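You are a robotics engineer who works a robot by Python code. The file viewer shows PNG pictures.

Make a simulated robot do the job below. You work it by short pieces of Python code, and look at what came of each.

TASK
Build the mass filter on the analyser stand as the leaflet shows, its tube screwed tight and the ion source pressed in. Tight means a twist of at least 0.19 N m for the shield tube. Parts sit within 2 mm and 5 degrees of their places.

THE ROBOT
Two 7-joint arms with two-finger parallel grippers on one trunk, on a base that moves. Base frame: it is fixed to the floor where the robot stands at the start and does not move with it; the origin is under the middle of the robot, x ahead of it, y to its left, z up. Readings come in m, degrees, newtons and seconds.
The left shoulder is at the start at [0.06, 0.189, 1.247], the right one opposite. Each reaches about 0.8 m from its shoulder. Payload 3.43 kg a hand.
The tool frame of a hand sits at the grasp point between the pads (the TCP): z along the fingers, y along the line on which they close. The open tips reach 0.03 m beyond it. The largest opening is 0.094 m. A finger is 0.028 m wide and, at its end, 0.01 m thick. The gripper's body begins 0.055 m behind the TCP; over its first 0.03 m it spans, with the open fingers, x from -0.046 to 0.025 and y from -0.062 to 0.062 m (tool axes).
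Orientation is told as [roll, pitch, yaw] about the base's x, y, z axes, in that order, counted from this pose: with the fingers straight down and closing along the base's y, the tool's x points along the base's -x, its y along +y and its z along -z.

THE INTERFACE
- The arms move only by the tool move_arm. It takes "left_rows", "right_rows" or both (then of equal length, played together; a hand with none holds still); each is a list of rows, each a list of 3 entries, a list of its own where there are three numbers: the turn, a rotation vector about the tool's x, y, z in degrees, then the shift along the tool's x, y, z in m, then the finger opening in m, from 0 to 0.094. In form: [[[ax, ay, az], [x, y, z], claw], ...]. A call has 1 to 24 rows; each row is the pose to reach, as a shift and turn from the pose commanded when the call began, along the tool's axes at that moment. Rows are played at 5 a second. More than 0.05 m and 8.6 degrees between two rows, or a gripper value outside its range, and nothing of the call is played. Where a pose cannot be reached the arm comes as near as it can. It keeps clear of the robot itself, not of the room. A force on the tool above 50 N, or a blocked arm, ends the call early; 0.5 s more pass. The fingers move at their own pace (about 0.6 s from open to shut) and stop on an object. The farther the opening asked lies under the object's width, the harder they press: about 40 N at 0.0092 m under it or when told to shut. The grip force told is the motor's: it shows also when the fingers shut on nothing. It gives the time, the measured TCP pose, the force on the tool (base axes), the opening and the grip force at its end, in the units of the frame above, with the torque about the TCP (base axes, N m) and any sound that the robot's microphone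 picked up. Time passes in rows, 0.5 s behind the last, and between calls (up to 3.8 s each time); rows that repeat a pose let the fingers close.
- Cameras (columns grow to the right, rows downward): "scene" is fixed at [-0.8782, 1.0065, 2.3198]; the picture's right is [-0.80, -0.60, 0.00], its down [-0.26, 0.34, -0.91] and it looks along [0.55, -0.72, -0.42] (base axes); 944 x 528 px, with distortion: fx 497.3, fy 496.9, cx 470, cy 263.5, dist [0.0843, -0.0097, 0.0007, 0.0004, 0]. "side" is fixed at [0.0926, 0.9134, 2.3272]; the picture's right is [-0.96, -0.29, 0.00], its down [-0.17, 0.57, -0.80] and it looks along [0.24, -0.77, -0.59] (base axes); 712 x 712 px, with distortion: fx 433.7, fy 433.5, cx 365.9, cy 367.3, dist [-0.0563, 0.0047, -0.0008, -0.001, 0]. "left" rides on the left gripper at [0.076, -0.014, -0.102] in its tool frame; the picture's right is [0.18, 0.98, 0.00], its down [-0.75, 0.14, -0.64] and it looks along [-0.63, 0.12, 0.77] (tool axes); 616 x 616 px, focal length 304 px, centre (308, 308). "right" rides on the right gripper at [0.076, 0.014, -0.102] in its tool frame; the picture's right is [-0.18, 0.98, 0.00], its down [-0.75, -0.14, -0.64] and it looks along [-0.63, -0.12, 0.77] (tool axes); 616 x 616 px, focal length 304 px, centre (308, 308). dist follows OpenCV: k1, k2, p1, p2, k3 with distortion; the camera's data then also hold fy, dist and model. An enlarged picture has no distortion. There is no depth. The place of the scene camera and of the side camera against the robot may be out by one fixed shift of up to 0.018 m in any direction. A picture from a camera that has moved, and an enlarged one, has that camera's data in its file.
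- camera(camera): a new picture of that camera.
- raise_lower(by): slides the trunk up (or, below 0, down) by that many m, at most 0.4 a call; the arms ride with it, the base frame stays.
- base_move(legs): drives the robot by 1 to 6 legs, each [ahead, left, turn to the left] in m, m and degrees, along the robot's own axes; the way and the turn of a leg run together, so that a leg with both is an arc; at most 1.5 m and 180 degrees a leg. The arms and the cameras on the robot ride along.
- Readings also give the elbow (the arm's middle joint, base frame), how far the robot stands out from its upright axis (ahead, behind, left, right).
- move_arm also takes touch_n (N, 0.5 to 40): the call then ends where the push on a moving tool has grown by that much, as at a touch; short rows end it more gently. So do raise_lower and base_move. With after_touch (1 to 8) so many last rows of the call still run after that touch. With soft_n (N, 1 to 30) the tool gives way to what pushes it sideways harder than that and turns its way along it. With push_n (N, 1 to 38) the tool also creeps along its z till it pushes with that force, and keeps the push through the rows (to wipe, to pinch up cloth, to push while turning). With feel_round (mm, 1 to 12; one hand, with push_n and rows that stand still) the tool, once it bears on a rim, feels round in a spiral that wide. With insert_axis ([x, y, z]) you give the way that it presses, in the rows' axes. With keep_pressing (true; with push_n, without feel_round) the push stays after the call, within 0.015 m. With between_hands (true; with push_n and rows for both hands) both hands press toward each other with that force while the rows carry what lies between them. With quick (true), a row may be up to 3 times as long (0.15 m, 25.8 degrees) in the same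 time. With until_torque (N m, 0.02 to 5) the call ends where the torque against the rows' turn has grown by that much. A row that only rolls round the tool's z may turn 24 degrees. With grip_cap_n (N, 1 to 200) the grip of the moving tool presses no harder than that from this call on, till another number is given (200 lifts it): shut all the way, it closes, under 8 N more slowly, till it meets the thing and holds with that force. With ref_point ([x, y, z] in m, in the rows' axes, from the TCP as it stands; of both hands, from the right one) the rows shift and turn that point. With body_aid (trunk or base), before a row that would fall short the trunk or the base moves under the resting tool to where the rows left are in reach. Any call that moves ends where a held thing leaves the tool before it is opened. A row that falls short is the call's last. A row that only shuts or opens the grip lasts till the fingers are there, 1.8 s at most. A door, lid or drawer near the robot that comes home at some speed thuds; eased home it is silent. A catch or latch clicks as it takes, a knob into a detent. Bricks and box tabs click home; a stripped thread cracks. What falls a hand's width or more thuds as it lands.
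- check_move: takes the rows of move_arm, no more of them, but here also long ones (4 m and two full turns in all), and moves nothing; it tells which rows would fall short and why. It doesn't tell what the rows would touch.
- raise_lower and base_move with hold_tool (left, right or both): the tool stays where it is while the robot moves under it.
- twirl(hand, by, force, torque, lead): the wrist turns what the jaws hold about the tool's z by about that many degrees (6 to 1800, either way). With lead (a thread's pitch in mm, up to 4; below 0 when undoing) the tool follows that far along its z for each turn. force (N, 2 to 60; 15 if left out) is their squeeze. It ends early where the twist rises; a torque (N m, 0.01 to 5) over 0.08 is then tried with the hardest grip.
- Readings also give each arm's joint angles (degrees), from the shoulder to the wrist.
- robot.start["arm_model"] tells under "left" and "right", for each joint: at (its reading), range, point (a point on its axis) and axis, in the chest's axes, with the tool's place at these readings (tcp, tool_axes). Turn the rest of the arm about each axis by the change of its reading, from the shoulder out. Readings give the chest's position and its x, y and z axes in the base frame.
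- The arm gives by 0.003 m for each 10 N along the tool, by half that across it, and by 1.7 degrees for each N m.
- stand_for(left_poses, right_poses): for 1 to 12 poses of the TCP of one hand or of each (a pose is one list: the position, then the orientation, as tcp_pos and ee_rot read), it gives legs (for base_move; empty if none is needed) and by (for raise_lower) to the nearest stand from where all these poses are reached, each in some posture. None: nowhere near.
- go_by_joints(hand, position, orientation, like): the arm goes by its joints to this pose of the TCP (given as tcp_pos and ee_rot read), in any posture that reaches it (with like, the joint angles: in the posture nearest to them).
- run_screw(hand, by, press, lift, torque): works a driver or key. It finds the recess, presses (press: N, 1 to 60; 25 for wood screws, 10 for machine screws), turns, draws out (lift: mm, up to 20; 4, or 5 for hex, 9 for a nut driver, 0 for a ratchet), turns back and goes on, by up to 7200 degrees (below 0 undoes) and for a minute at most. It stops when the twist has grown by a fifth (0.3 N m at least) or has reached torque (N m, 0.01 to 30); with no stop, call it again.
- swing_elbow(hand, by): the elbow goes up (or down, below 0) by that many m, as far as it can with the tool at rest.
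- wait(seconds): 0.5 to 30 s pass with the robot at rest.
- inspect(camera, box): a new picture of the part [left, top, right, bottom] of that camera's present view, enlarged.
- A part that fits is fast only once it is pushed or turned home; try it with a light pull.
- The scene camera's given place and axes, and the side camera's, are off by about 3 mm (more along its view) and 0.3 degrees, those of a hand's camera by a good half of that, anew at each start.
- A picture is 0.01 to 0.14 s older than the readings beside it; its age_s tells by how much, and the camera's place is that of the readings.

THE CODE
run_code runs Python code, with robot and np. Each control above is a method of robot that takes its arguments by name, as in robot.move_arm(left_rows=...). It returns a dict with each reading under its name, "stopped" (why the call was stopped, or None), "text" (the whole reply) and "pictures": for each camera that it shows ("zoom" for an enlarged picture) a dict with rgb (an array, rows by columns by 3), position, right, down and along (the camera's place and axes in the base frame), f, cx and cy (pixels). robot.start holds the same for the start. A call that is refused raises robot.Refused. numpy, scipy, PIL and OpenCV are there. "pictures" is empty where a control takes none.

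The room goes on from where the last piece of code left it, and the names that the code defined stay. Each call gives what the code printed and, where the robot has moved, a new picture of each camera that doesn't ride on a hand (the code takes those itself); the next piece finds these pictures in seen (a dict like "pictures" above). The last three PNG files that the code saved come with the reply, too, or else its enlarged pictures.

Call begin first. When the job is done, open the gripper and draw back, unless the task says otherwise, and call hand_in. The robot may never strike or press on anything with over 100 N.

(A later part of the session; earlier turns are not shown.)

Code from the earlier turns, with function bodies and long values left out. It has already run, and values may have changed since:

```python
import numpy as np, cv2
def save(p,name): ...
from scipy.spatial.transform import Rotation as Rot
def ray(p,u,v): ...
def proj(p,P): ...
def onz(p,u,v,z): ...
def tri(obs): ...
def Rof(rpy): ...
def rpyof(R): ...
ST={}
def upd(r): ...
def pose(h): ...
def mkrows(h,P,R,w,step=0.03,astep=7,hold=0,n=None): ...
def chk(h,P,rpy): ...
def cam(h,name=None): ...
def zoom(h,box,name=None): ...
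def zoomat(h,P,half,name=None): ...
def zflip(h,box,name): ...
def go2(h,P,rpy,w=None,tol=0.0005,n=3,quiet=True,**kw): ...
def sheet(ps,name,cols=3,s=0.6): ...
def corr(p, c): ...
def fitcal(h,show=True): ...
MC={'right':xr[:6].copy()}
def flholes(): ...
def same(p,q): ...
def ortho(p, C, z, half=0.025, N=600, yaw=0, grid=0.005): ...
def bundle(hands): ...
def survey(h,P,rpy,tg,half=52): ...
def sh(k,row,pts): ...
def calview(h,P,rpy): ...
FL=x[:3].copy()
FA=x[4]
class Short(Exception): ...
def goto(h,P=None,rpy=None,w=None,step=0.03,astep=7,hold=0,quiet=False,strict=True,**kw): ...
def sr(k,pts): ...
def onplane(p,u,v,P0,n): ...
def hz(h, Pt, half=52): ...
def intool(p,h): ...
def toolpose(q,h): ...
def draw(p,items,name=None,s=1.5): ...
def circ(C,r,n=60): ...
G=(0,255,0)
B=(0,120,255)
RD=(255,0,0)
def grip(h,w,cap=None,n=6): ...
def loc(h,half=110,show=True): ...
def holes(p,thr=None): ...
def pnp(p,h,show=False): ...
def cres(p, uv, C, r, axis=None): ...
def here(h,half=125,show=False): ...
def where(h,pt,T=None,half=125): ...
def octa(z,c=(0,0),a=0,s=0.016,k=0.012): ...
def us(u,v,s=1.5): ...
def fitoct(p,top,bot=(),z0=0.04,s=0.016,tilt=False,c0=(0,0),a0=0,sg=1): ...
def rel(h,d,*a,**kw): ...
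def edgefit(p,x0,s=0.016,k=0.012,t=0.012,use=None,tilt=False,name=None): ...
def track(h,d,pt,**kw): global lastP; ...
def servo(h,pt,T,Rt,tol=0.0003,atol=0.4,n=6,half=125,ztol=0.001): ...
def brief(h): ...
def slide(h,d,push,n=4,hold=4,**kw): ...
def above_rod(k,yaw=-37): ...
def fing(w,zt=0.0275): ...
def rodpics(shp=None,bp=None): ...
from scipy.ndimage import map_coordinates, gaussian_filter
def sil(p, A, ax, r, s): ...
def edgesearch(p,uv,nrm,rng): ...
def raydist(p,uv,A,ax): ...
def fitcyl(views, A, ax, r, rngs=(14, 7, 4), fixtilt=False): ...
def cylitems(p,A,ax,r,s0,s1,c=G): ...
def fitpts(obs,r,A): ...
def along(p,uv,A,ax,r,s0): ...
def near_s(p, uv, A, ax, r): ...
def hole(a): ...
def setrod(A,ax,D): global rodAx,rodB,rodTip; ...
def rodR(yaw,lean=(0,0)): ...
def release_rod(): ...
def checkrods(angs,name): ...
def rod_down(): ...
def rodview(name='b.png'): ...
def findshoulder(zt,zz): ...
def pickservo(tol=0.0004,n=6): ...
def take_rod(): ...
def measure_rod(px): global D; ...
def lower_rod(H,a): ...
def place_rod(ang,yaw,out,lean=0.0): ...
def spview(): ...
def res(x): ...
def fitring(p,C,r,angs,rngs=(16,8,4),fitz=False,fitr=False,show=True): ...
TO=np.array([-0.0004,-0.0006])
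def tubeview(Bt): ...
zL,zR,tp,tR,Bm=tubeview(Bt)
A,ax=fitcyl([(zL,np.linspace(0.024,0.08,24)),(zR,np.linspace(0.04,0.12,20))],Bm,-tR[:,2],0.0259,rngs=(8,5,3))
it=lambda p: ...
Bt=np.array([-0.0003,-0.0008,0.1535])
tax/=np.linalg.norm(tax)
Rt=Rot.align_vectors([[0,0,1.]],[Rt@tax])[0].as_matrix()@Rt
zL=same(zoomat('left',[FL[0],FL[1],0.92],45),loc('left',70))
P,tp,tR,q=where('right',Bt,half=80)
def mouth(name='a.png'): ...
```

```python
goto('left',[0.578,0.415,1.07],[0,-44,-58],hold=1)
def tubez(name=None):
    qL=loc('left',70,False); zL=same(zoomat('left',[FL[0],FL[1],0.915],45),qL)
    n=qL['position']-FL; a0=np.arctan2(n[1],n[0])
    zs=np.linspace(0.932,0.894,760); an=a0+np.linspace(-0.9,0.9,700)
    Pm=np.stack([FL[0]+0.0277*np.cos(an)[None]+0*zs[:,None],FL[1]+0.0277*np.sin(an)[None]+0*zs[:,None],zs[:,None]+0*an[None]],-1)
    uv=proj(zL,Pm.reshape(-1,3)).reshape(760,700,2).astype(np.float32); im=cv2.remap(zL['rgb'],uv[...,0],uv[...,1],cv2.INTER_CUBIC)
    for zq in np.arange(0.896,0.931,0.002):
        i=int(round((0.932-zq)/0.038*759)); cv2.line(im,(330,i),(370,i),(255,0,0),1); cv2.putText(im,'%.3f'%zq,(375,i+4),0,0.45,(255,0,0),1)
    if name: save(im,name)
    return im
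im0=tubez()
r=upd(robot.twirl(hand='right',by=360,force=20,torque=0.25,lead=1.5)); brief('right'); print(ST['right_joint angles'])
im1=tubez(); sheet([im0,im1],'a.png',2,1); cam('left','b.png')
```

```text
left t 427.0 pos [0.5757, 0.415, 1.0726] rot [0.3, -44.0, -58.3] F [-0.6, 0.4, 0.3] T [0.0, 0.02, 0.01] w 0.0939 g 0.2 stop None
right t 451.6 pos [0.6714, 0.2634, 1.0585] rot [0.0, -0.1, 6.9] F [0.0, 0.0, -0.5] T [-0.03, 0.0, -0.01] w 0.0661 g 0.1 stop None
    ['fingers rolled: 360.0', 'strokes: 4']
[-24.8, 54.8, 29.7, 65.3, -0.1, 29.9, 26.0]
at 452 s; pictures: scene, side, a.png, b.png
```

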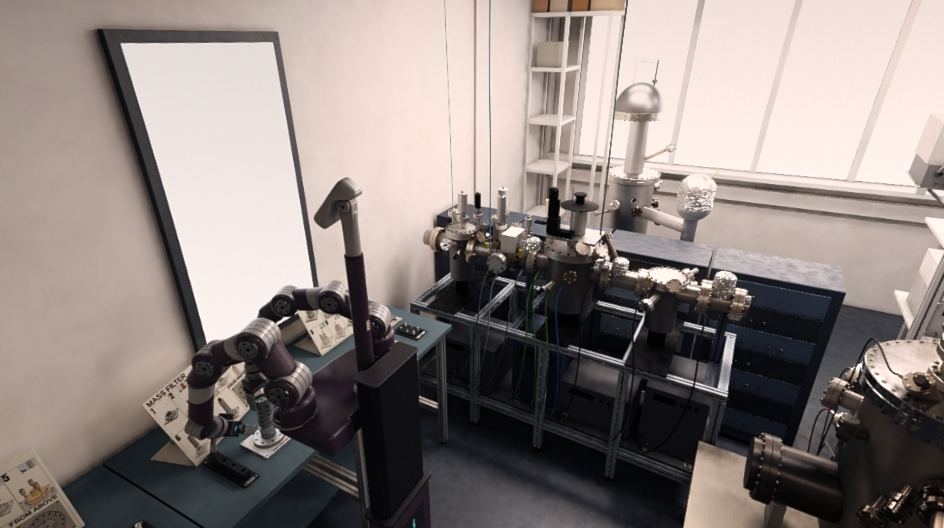

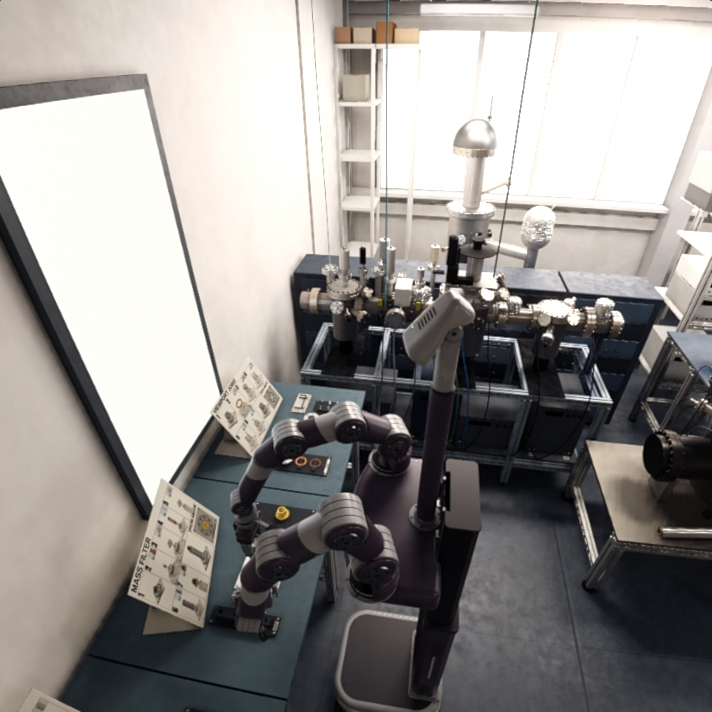

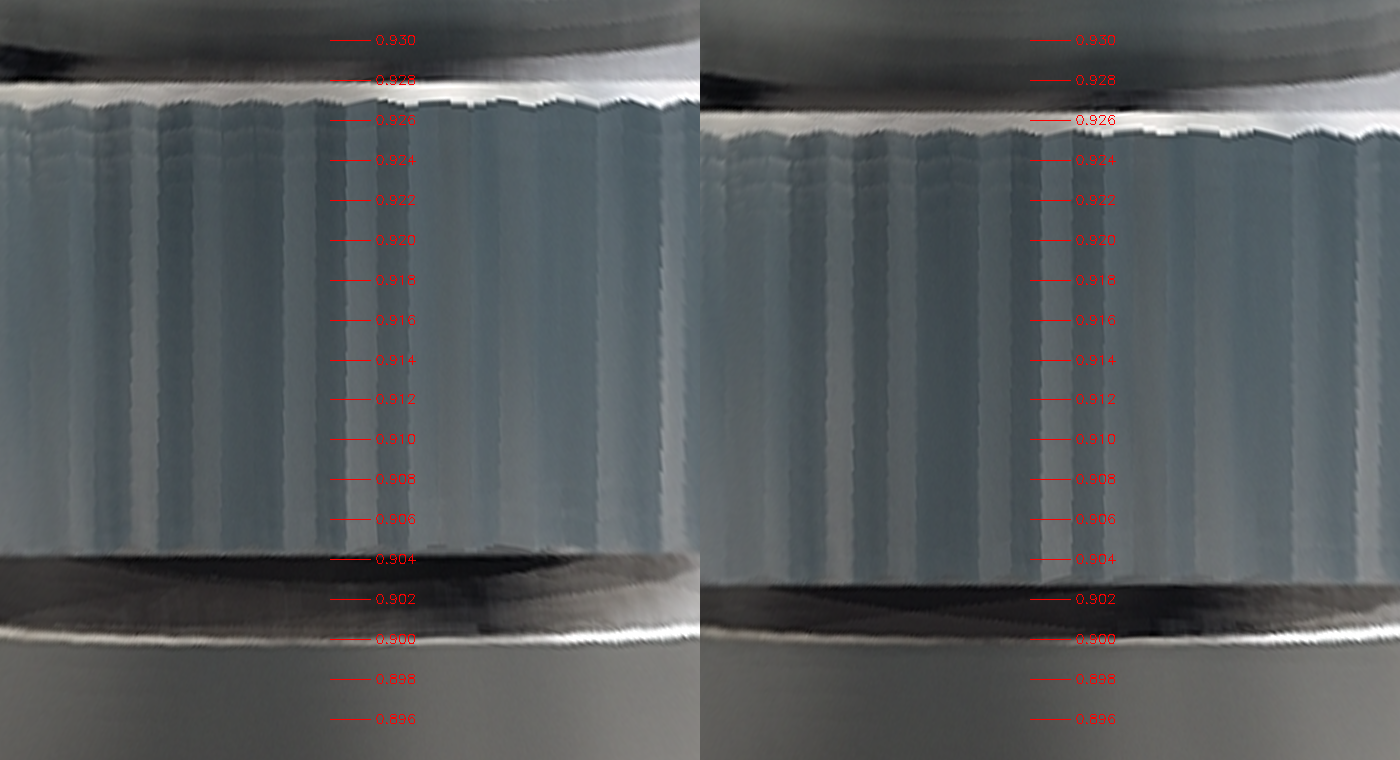

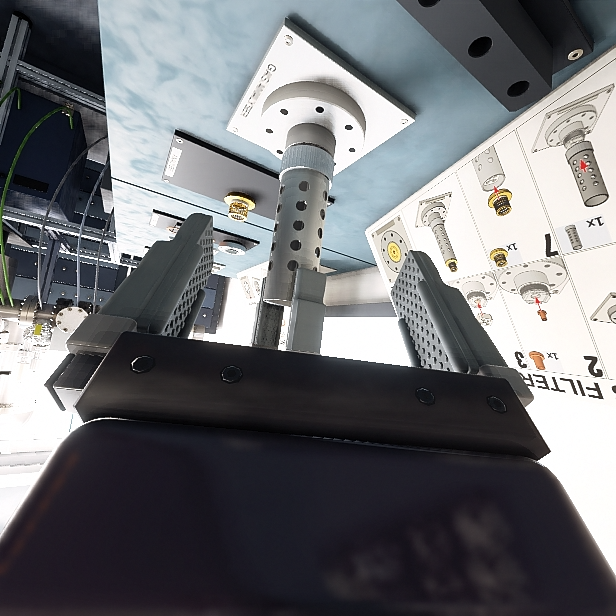

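```python
r=upd(robot.twirl(hand='right',by=900,force=20,torque=0.26,lead=1.5)); brief('right'); print(ST['right_joint angles'])
im2=tubez(); sheet([im1,im2],'a.png',2,1)
```

```text
right t 503.1 pos [0.6723, 0.2656, 1.0547] rot [-0.1, -0.6, 67.2] F [-0.6, -0.4, -0.6] T [0.01, 0.03, 0.0] w 0.0665 g 0.0 stop the twist at the wrist rose to the torque asked for
    ['fingers rolled: 713.0', 'strokes: 7', 'stopped: the twist at the wrist rose to the torque asked for']
[-24.7, 55.5, 29.4, 65.1, 0.6, 29.5, -34.9]
at 503 s; pictures: scene, side, a.png
```

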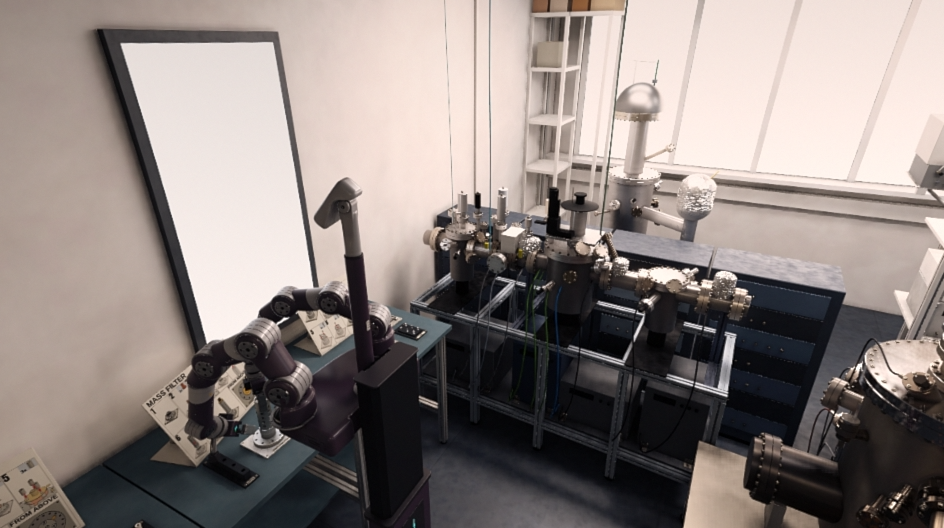

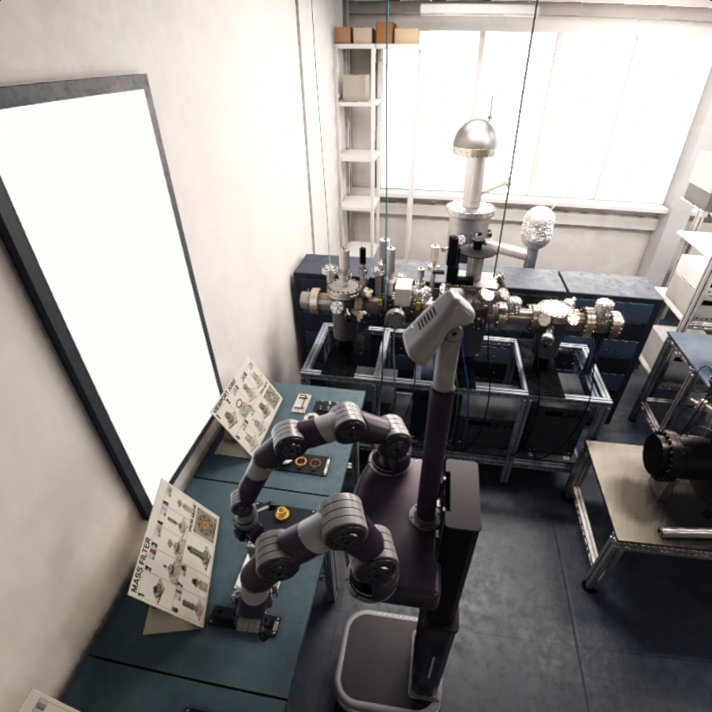

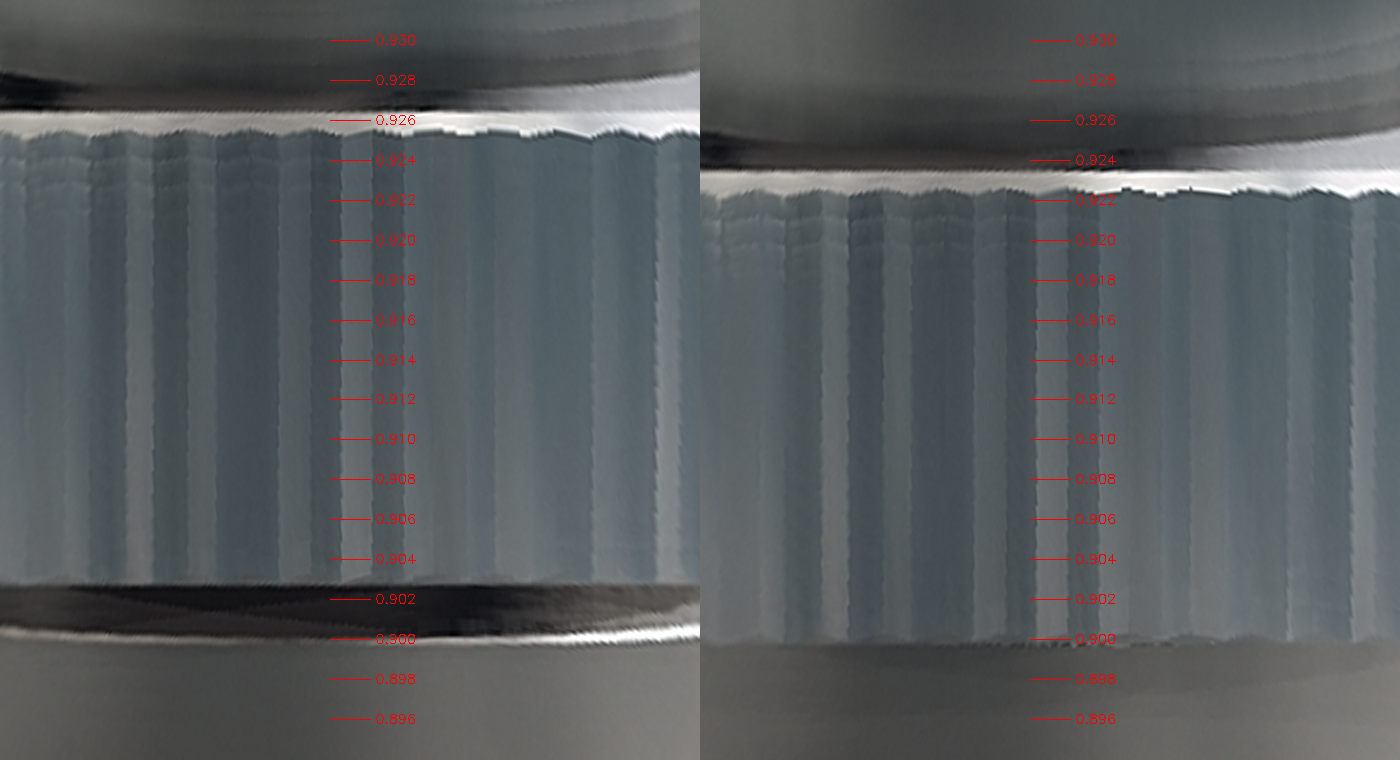

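```python
servo('right',[-0.0004,-0.0006,0],[FL[0],FL[1],1.054],[0,0,67],tol=0.0005,half=85,atol=0.7,n=5)
imA=tubez()
grip('right',0.0,10,n=8)
for i in range(4):
    rows=[[[0,0,0.12*(k+1)],[0,0,0],0.0] for k in range(12)]
    T0=ST['right_torque'][2]
    need=max(0.03,0.26-T0)
    r=upd(robot.move_arm(right_rows=rows,until_torque=float(need))); brief('right')
    ts=[upd(robot.wait(seconds=0.5))['right_torque'][2] for k in range(4)]; print('held twist',ts,np.mean(ts))
    if np.mean(ts)>0.215 or r['stopped']: break
imB=tubez(); sheet([imA,imB],'a.png',2,1)
```

```text
err mm [-0.56 -0.97  0.22] deg [-0.46  0.14 -0.29]
  err mm [-0.36 -0.19  0.14] deg [-0.39  0.03 -0.32]
right t 505.6 pos [0.6719, 0.2638, 1.0546] rot [0.0, -0.5, 67.2] F [0.1, 4.2, 0.3] T [0.02, 0.03, -0.03] w 0.0515 g 12.2 stop None
right t 509.4 pos [0.6718, 0.2635, 1.0546] rot [0.0, -0.4, 66.2] F [1.5, 3.5, 0.0] T [0.03, -0.02, 0.07] w 0.0517 g 12.4 stop stopped in row 12 (right hand): the torque grew by the amount asked; the commanded pose is now the measured one
held twist [0.05, 0.01, 0.04, 0.05] 0.037500000000000006
at 511 s; pictures: scene, side, a.png
```

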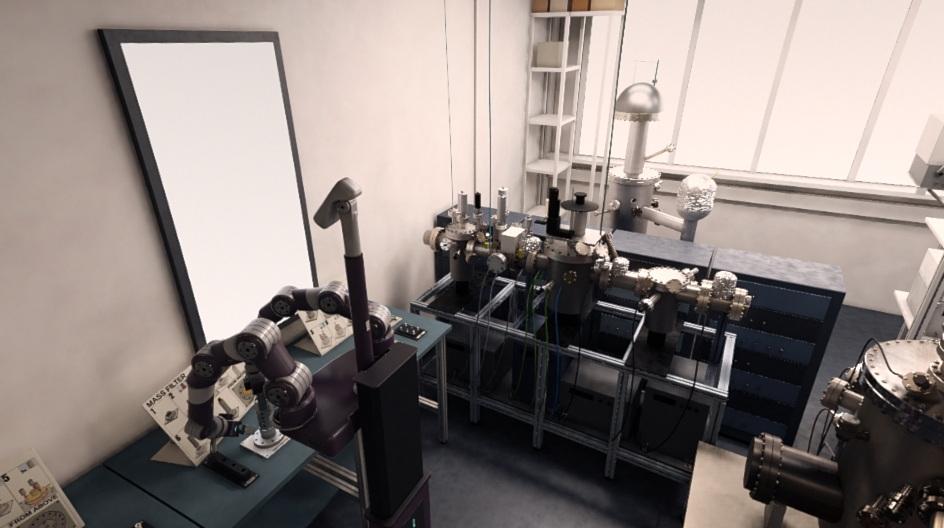

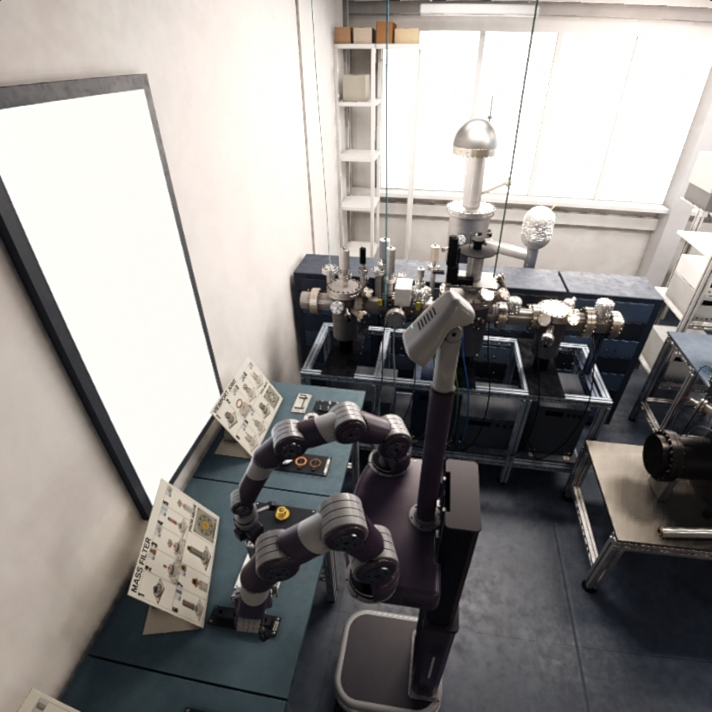

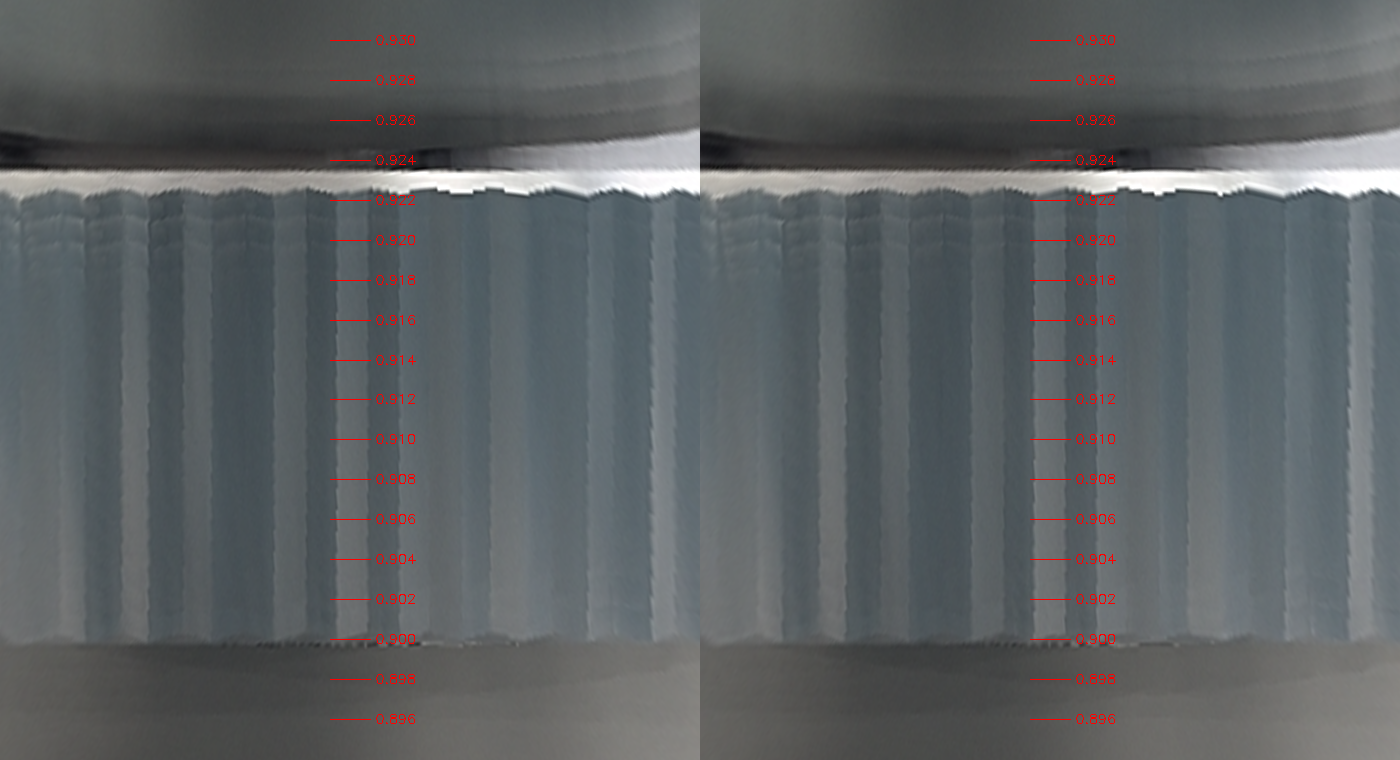

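```python
for i in range(5):
    T0=np.mean([upd(robot.wait(seconds=0.5))['right_torque'][2] for k in range(3)]); print('held twist %.3f'%T0,ST['right_ee_rot'])
    if T0>0.215: break
    a=float(np.clip((0.245-T0)*2.4,0.1,0.4))
    upd(robot.move_arm(right_rows=[[[0,0,a*(k+1)/4],[0,0,0],0.0] for k in range(4)]))
imC=tubez()
grip('right',0.075,cap=35,n=4)
rel('right',[0,0,0.06],step=0.008)
imD=tubez(); sheet([imB[100:400],imC[100:400],imD[100:400]],'a.png',1,1)
qR=loc('right',90); zR=same(zoomat('right',[FL[0],FL[1],1.05],65),qR)
TT_,r_=fitring(zR,[FL[0],FL[1],1.0545],0.0259,np.radians(np.arange(0,360,8.)),rngs=(8,4),fitz=True); print((TT_-FL)*1000)
draw(zR,[(circ(TT_,r_),G),(octa(1.0455,FL[:2],FA),B)],'b.png')
```

```text
held twist 0.047 [0.0, -0.4, 66.2]
held twist 0.270 [0.0, -0.4, 66.2]
right t 516.5 pos [0.6745, 0.2634, 1.0538] rot [0.1, -0.4, 65.7] F [0.3, 0.5, 0.1] T [0.0, 0.02, -0.04] w 0.0744 g 0.0 stop None
right t 518.5 pos [0.6704, 0.2649, 1.1143] rot [0.0, -0.4, 65.7] F [0.3, 0.0, -0.1] T [0.02, 0.0, 0.0] w 0.0744 g 0.1 stop None
pnp right n 6 rms mm 0.007 shift [-0.33 -0.42  0.51] deg [ 0.01  0.01 -0.04]
ring n 45 inl 43 C [ 671.75  262.75 1054.09] r 25.90
[  0.2512   0.1107 176.0165]
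at 518 s; pictures: scene, side, a.png, b.png
```

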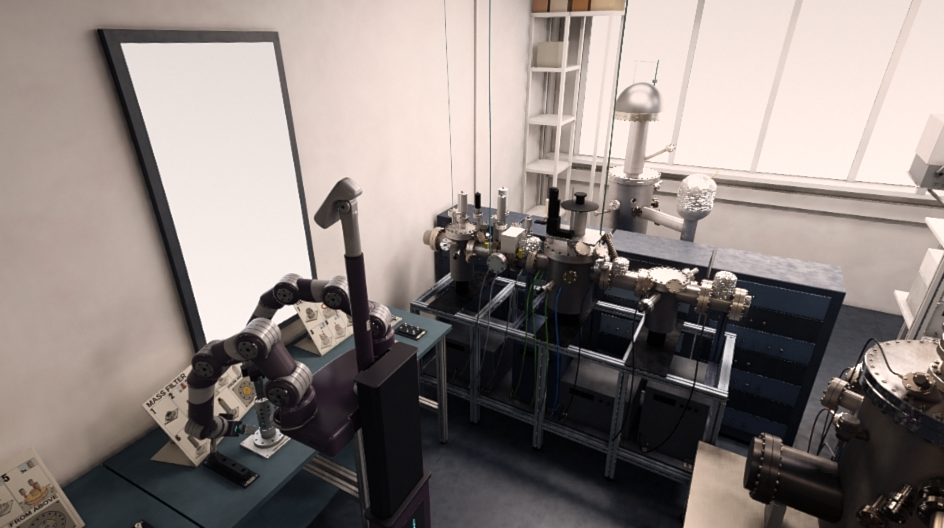

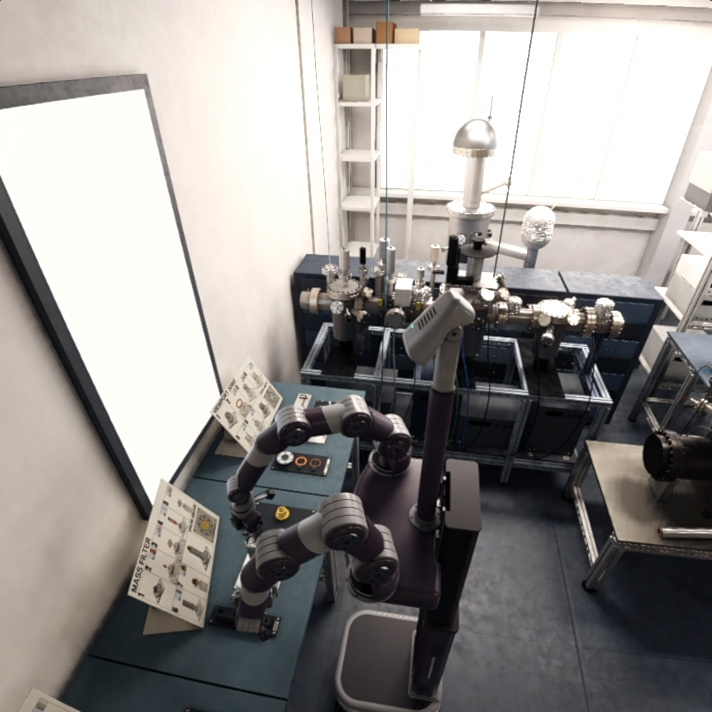

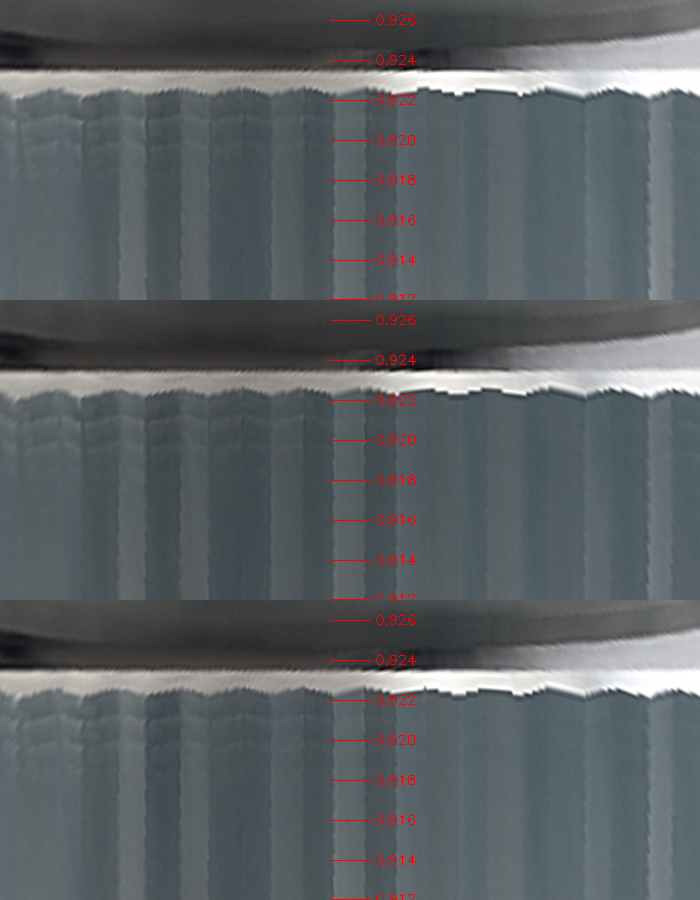

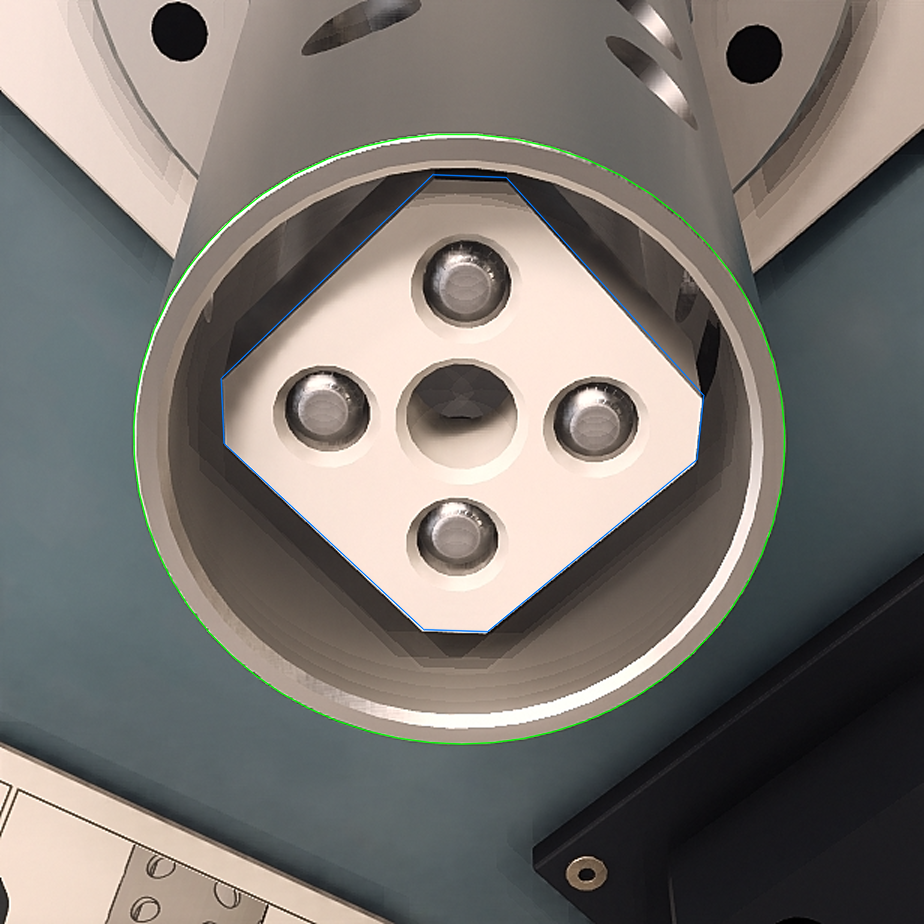

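```python
goto('right',[0.69,0.10,1.11],[0,0,20],w=0.048,quiet=True)
SRC=np.array([0.7017,0.0288,0.8938])
goto('right',[SRC[0],SRC[1],0.97],[0,0,8],quiet=True)
goto('right',[SRC[0],SRC[1],0.932],[0,0,8],step=0.012,hold=1)
z=hz('right',[0,0,0.05],70); zt=intool(z,'right'); zz=(toolpose(z,'right')[0][2]+pose('right')[0][2])/2-SRC[2]
Cs,rs=fitring(zt,[0,0,zz],0.0155,np.radians(np.arange(0,360,8.)),rngs=(16,8,4),fitr=True)
draw(zt,[(circ(Cs,rs),G),(circ(Cs+[0,0,0.028],0.0259),B)],'a.png')
zl=corr(zoomat('left',SRC-[0,0,0.017],28),MC['left']); draw(zl,[(circ(SRC,rs),G),(circ(SRC-[0,0,0.028],0.0259),B),(circ([SRC[0],SRC[1],0.8595],0.023),RD)],'b.png')
```

```text
right t 523.5 pos [0.7035, 0.0324, 0.9322] rot [-0.4, -0.2, 7.8] F [-1.0, -0.5, 0.1] T [0.01, 0.02, -0.03] w 0.0481 g 0.0 stop None
ring n 22 inl 12 C [ 0.24  0.94 38.32] r 15.27
at 524 s; pictures: scene, side, a.png, b.png
```

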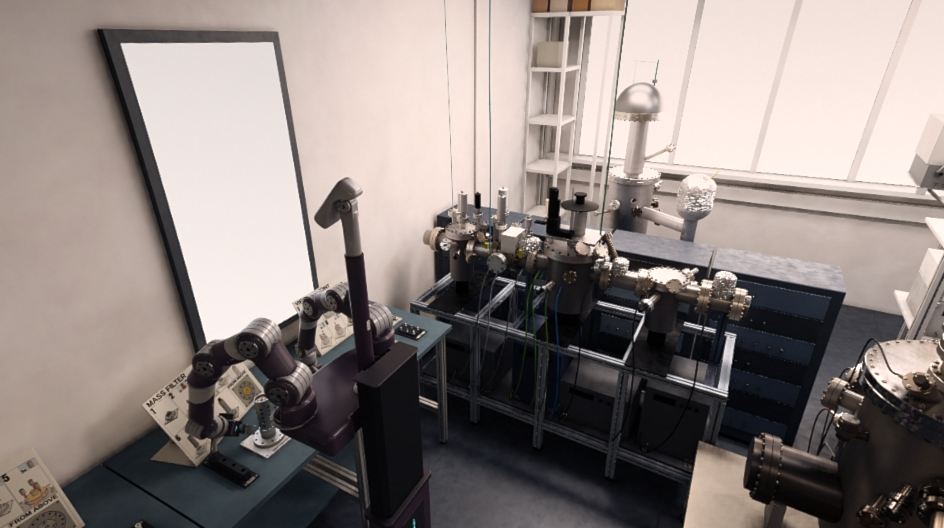

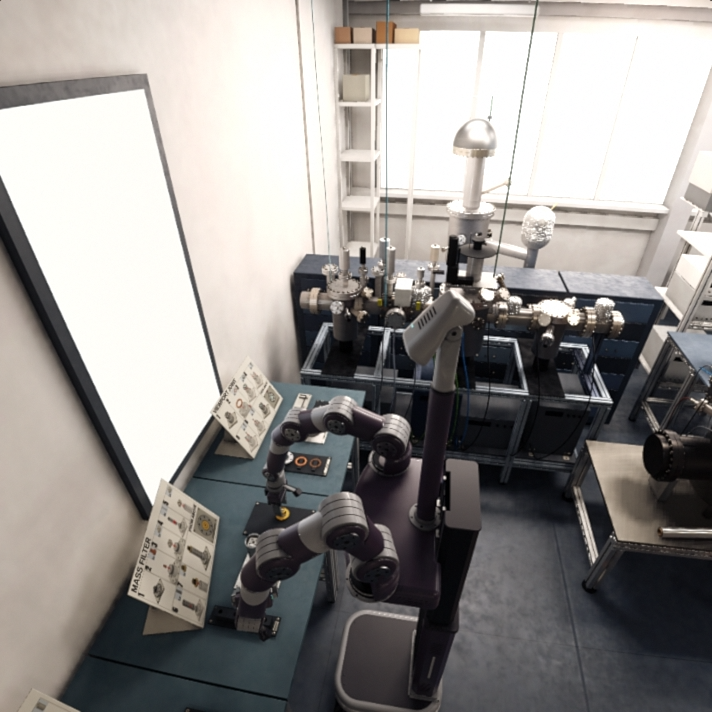

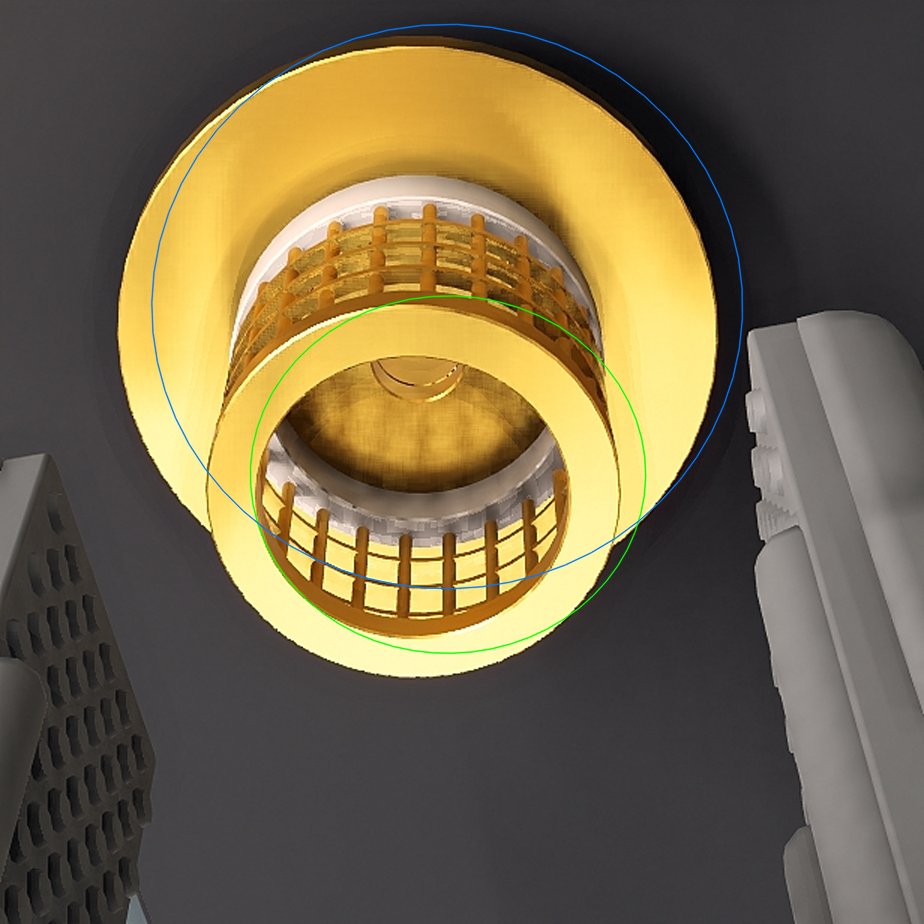

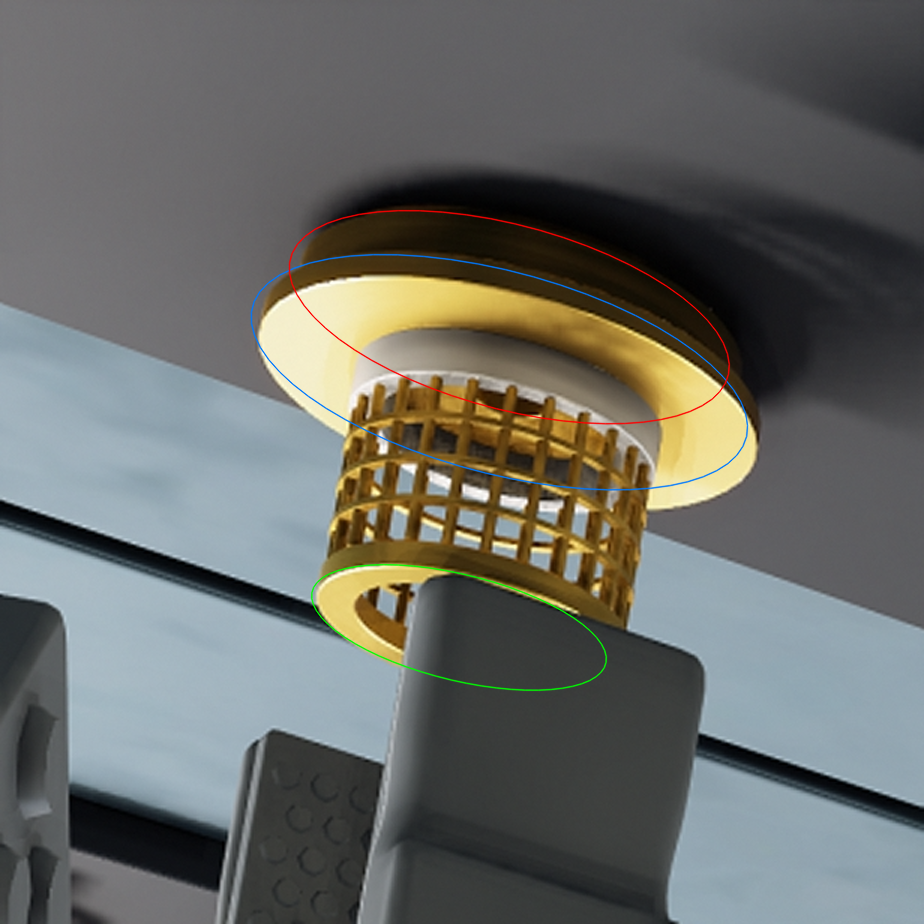

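```python
C0=onz(zt,*us(413,497),zz)
Cs,rs=fitring(zt,C0,0.016,np.radians(np.r_[np.arange(100,261,8.),np.arange(-60,61,10.)]),rngs=(8,5,3),fitr=True)
Cf,rf=fitring(zt,Cs+[0,0,0.0255],0.0259,np.radians(np.arange(-110,111,6.)),rngs=(8,5,3),fitz=True,fitr=True)
draw(zt,[(circ(Cs,rs),G),(circ(Cf,rf),B)],'a.png',s=1)
p,Rc=pose('right'); d=Rc@np.r_[Cs[:2]-TO,0]
rel('right',d+[0,0,-(zz+0.0255-0.028-0.005)],step=0.005,touch_n=4)
def srcfit(zz,name=None):
    z=hz('right',[0,0,0.012],75); zt=intool(z,'right')
    g=zt['rgb'].astype(int)
    best=None
    a=np.radians(np.r_[np.arange(130,231,5.)]); u=np.stack([np.cos(a),np.sin(a),0*a],1); gg=gaussian_filter((g[...,0]-g[...,2]).astype(float)+g[...,0],1.2)
    for x in np.arange(-0.004,0.004,0.00025):
        for y in np.arange(-0.004,0.004,0.00025):
            C=np.array([x,y,zz]); sc_=(map_coordinates(gg,proj(zt,C+(rs-0.0003)*u).T[::-1],order=1)-map_coordinates(gg,proj(zt,C+(rs+0.0003)*u).T[::-1],order=1)).mean()
            if best is None or sc_>best[0]: best=(sc_,C)
    C,_=fitring(zt,best[1],rs,np.radians(np.r_[np.arange(120,241,6.),np.arange(-50,51,10.)]),rngs=(4,3))
    if name: draw(zt,[(circ(C,rs),G),(circ(C+[0,0,Cf[2]-Cs[2]],rf),B)],name,s=1)
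    return C
zz2=(toolpose(corr(cam('right'),MC['right']),'right')[0][2]+pose('right')[0][2])/2-SRC[2]
C=srcfit(zz2,'b.png')
```

```text
ring n 34 inl 33 C [-0.73 -2.01 38.32] r 16.08
ring n 37 inl 37 C [ 2.57 -1.17 57.43] r 25.03
right t 525.3 pos [0.7038, 0.0316, 0.8996] rot [-0.4, -0.1, 7.8] F [0.2, 0.2, 0.5] T [0.02, 0.01, 0.02] w 0.0481 g 0.0 stop None
ring n 32 inl 32 C [ 0.32 -0.81  5.59] r 16.07
at 525 s; pictures: scene, side, a.png, b.png
```

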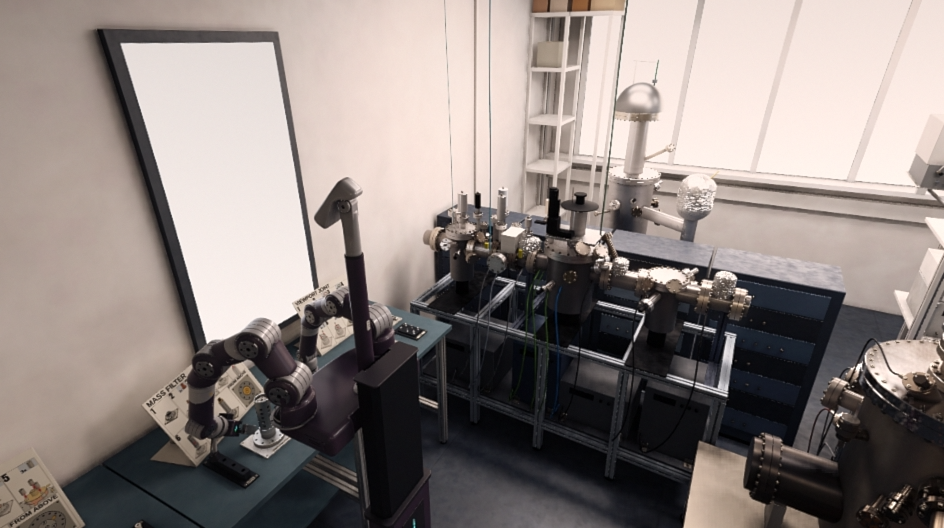

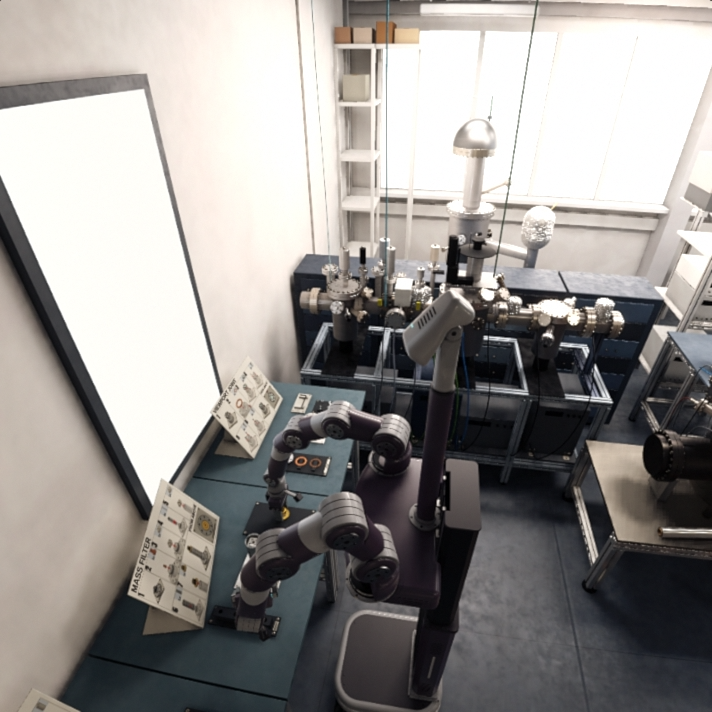

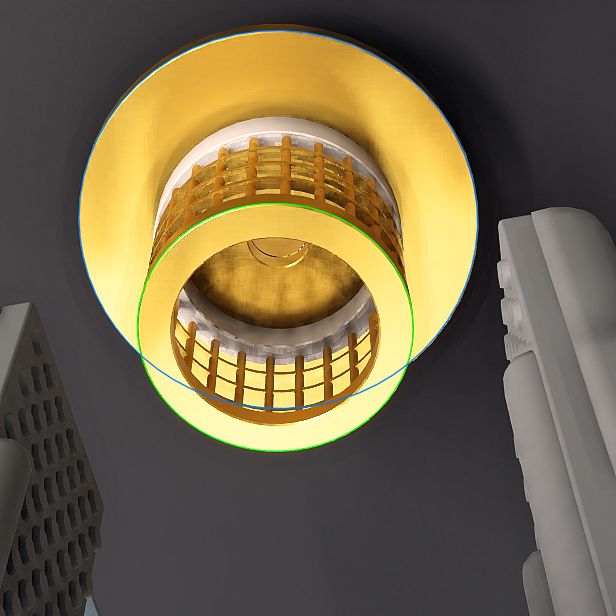

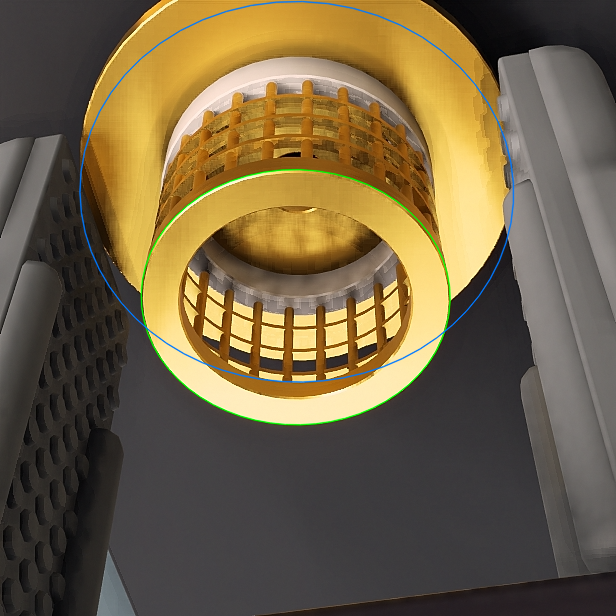

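```python
grip('right',0.040,n=2)
p,Rc=pose('right'); d=Rc@np.r_[C[:2]-TO,0]
rel('right',d*0.7+[0,0,-0.008],step=0.001,touch_n=2.5)
zt_touch=(toolpose(corr(cam('right'),MC['right']),'right')[0][2]+pose('right')[0][2])/2; print('flange top z',zt_touch-0.028)
grip('right',0.0,20,n=7)
Ca=srcfit(zt_touch-SRC[2])
rel('right',[0,0,0.006],step=0.002,hold=3)
Cb=srcfit(zt_touch-SRC[2],'a.png')
zoomat('left',SRC-[0,0,0.015],28,'b.png')
```

```text
right t 526.1 pos [0.7033, 0.032, 0.8997] rot [-0.4, -0.1, 7.8] F [0.0, 0.1, 0.3] T [-0.01, 0.02, 0.02] w 0.0398 g 0.1 stop None
right t 527.7 pos [0.7038, 0.0309, 0.8975] rot [-0.4, -0.1, 7.8] F [0.3, 0.2, -0.3] T [0.04, -0.02, 0.01] w 0.0398 g 0.1 stop stopped in row 6 (right hand): the force on the tool changed by as much as was asked; the commanded pose now lies on the row's line, as far along as the tool got
flange top z 0.8701719171679638
right t 529.9 pos [0.7035, 0.0309, 0.8977] rot [-0.2, 0.1, 7.9] F [0.0, 1.2, 0.0] T [0.01, 0.03, 0.03] w 0.0315 g 20.7 stop None
ring n 30 inl 30 C [-0.75 -0.84  4.37] r 16.11
right t 531.3 pos [0.7029, 0.0301, 0.9044] rot [-0.2, 0.1, 7.9] F [0.2, -0.6, -1.1] T [-0.03, 0.02, -0.03] w 0.0315 g 20.9 stop None
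ring n 31 inl 31 C [-0.74 -0.83  4.37] r 16.10
at 531 s; pictures: scene, side, a.png, b.png
```

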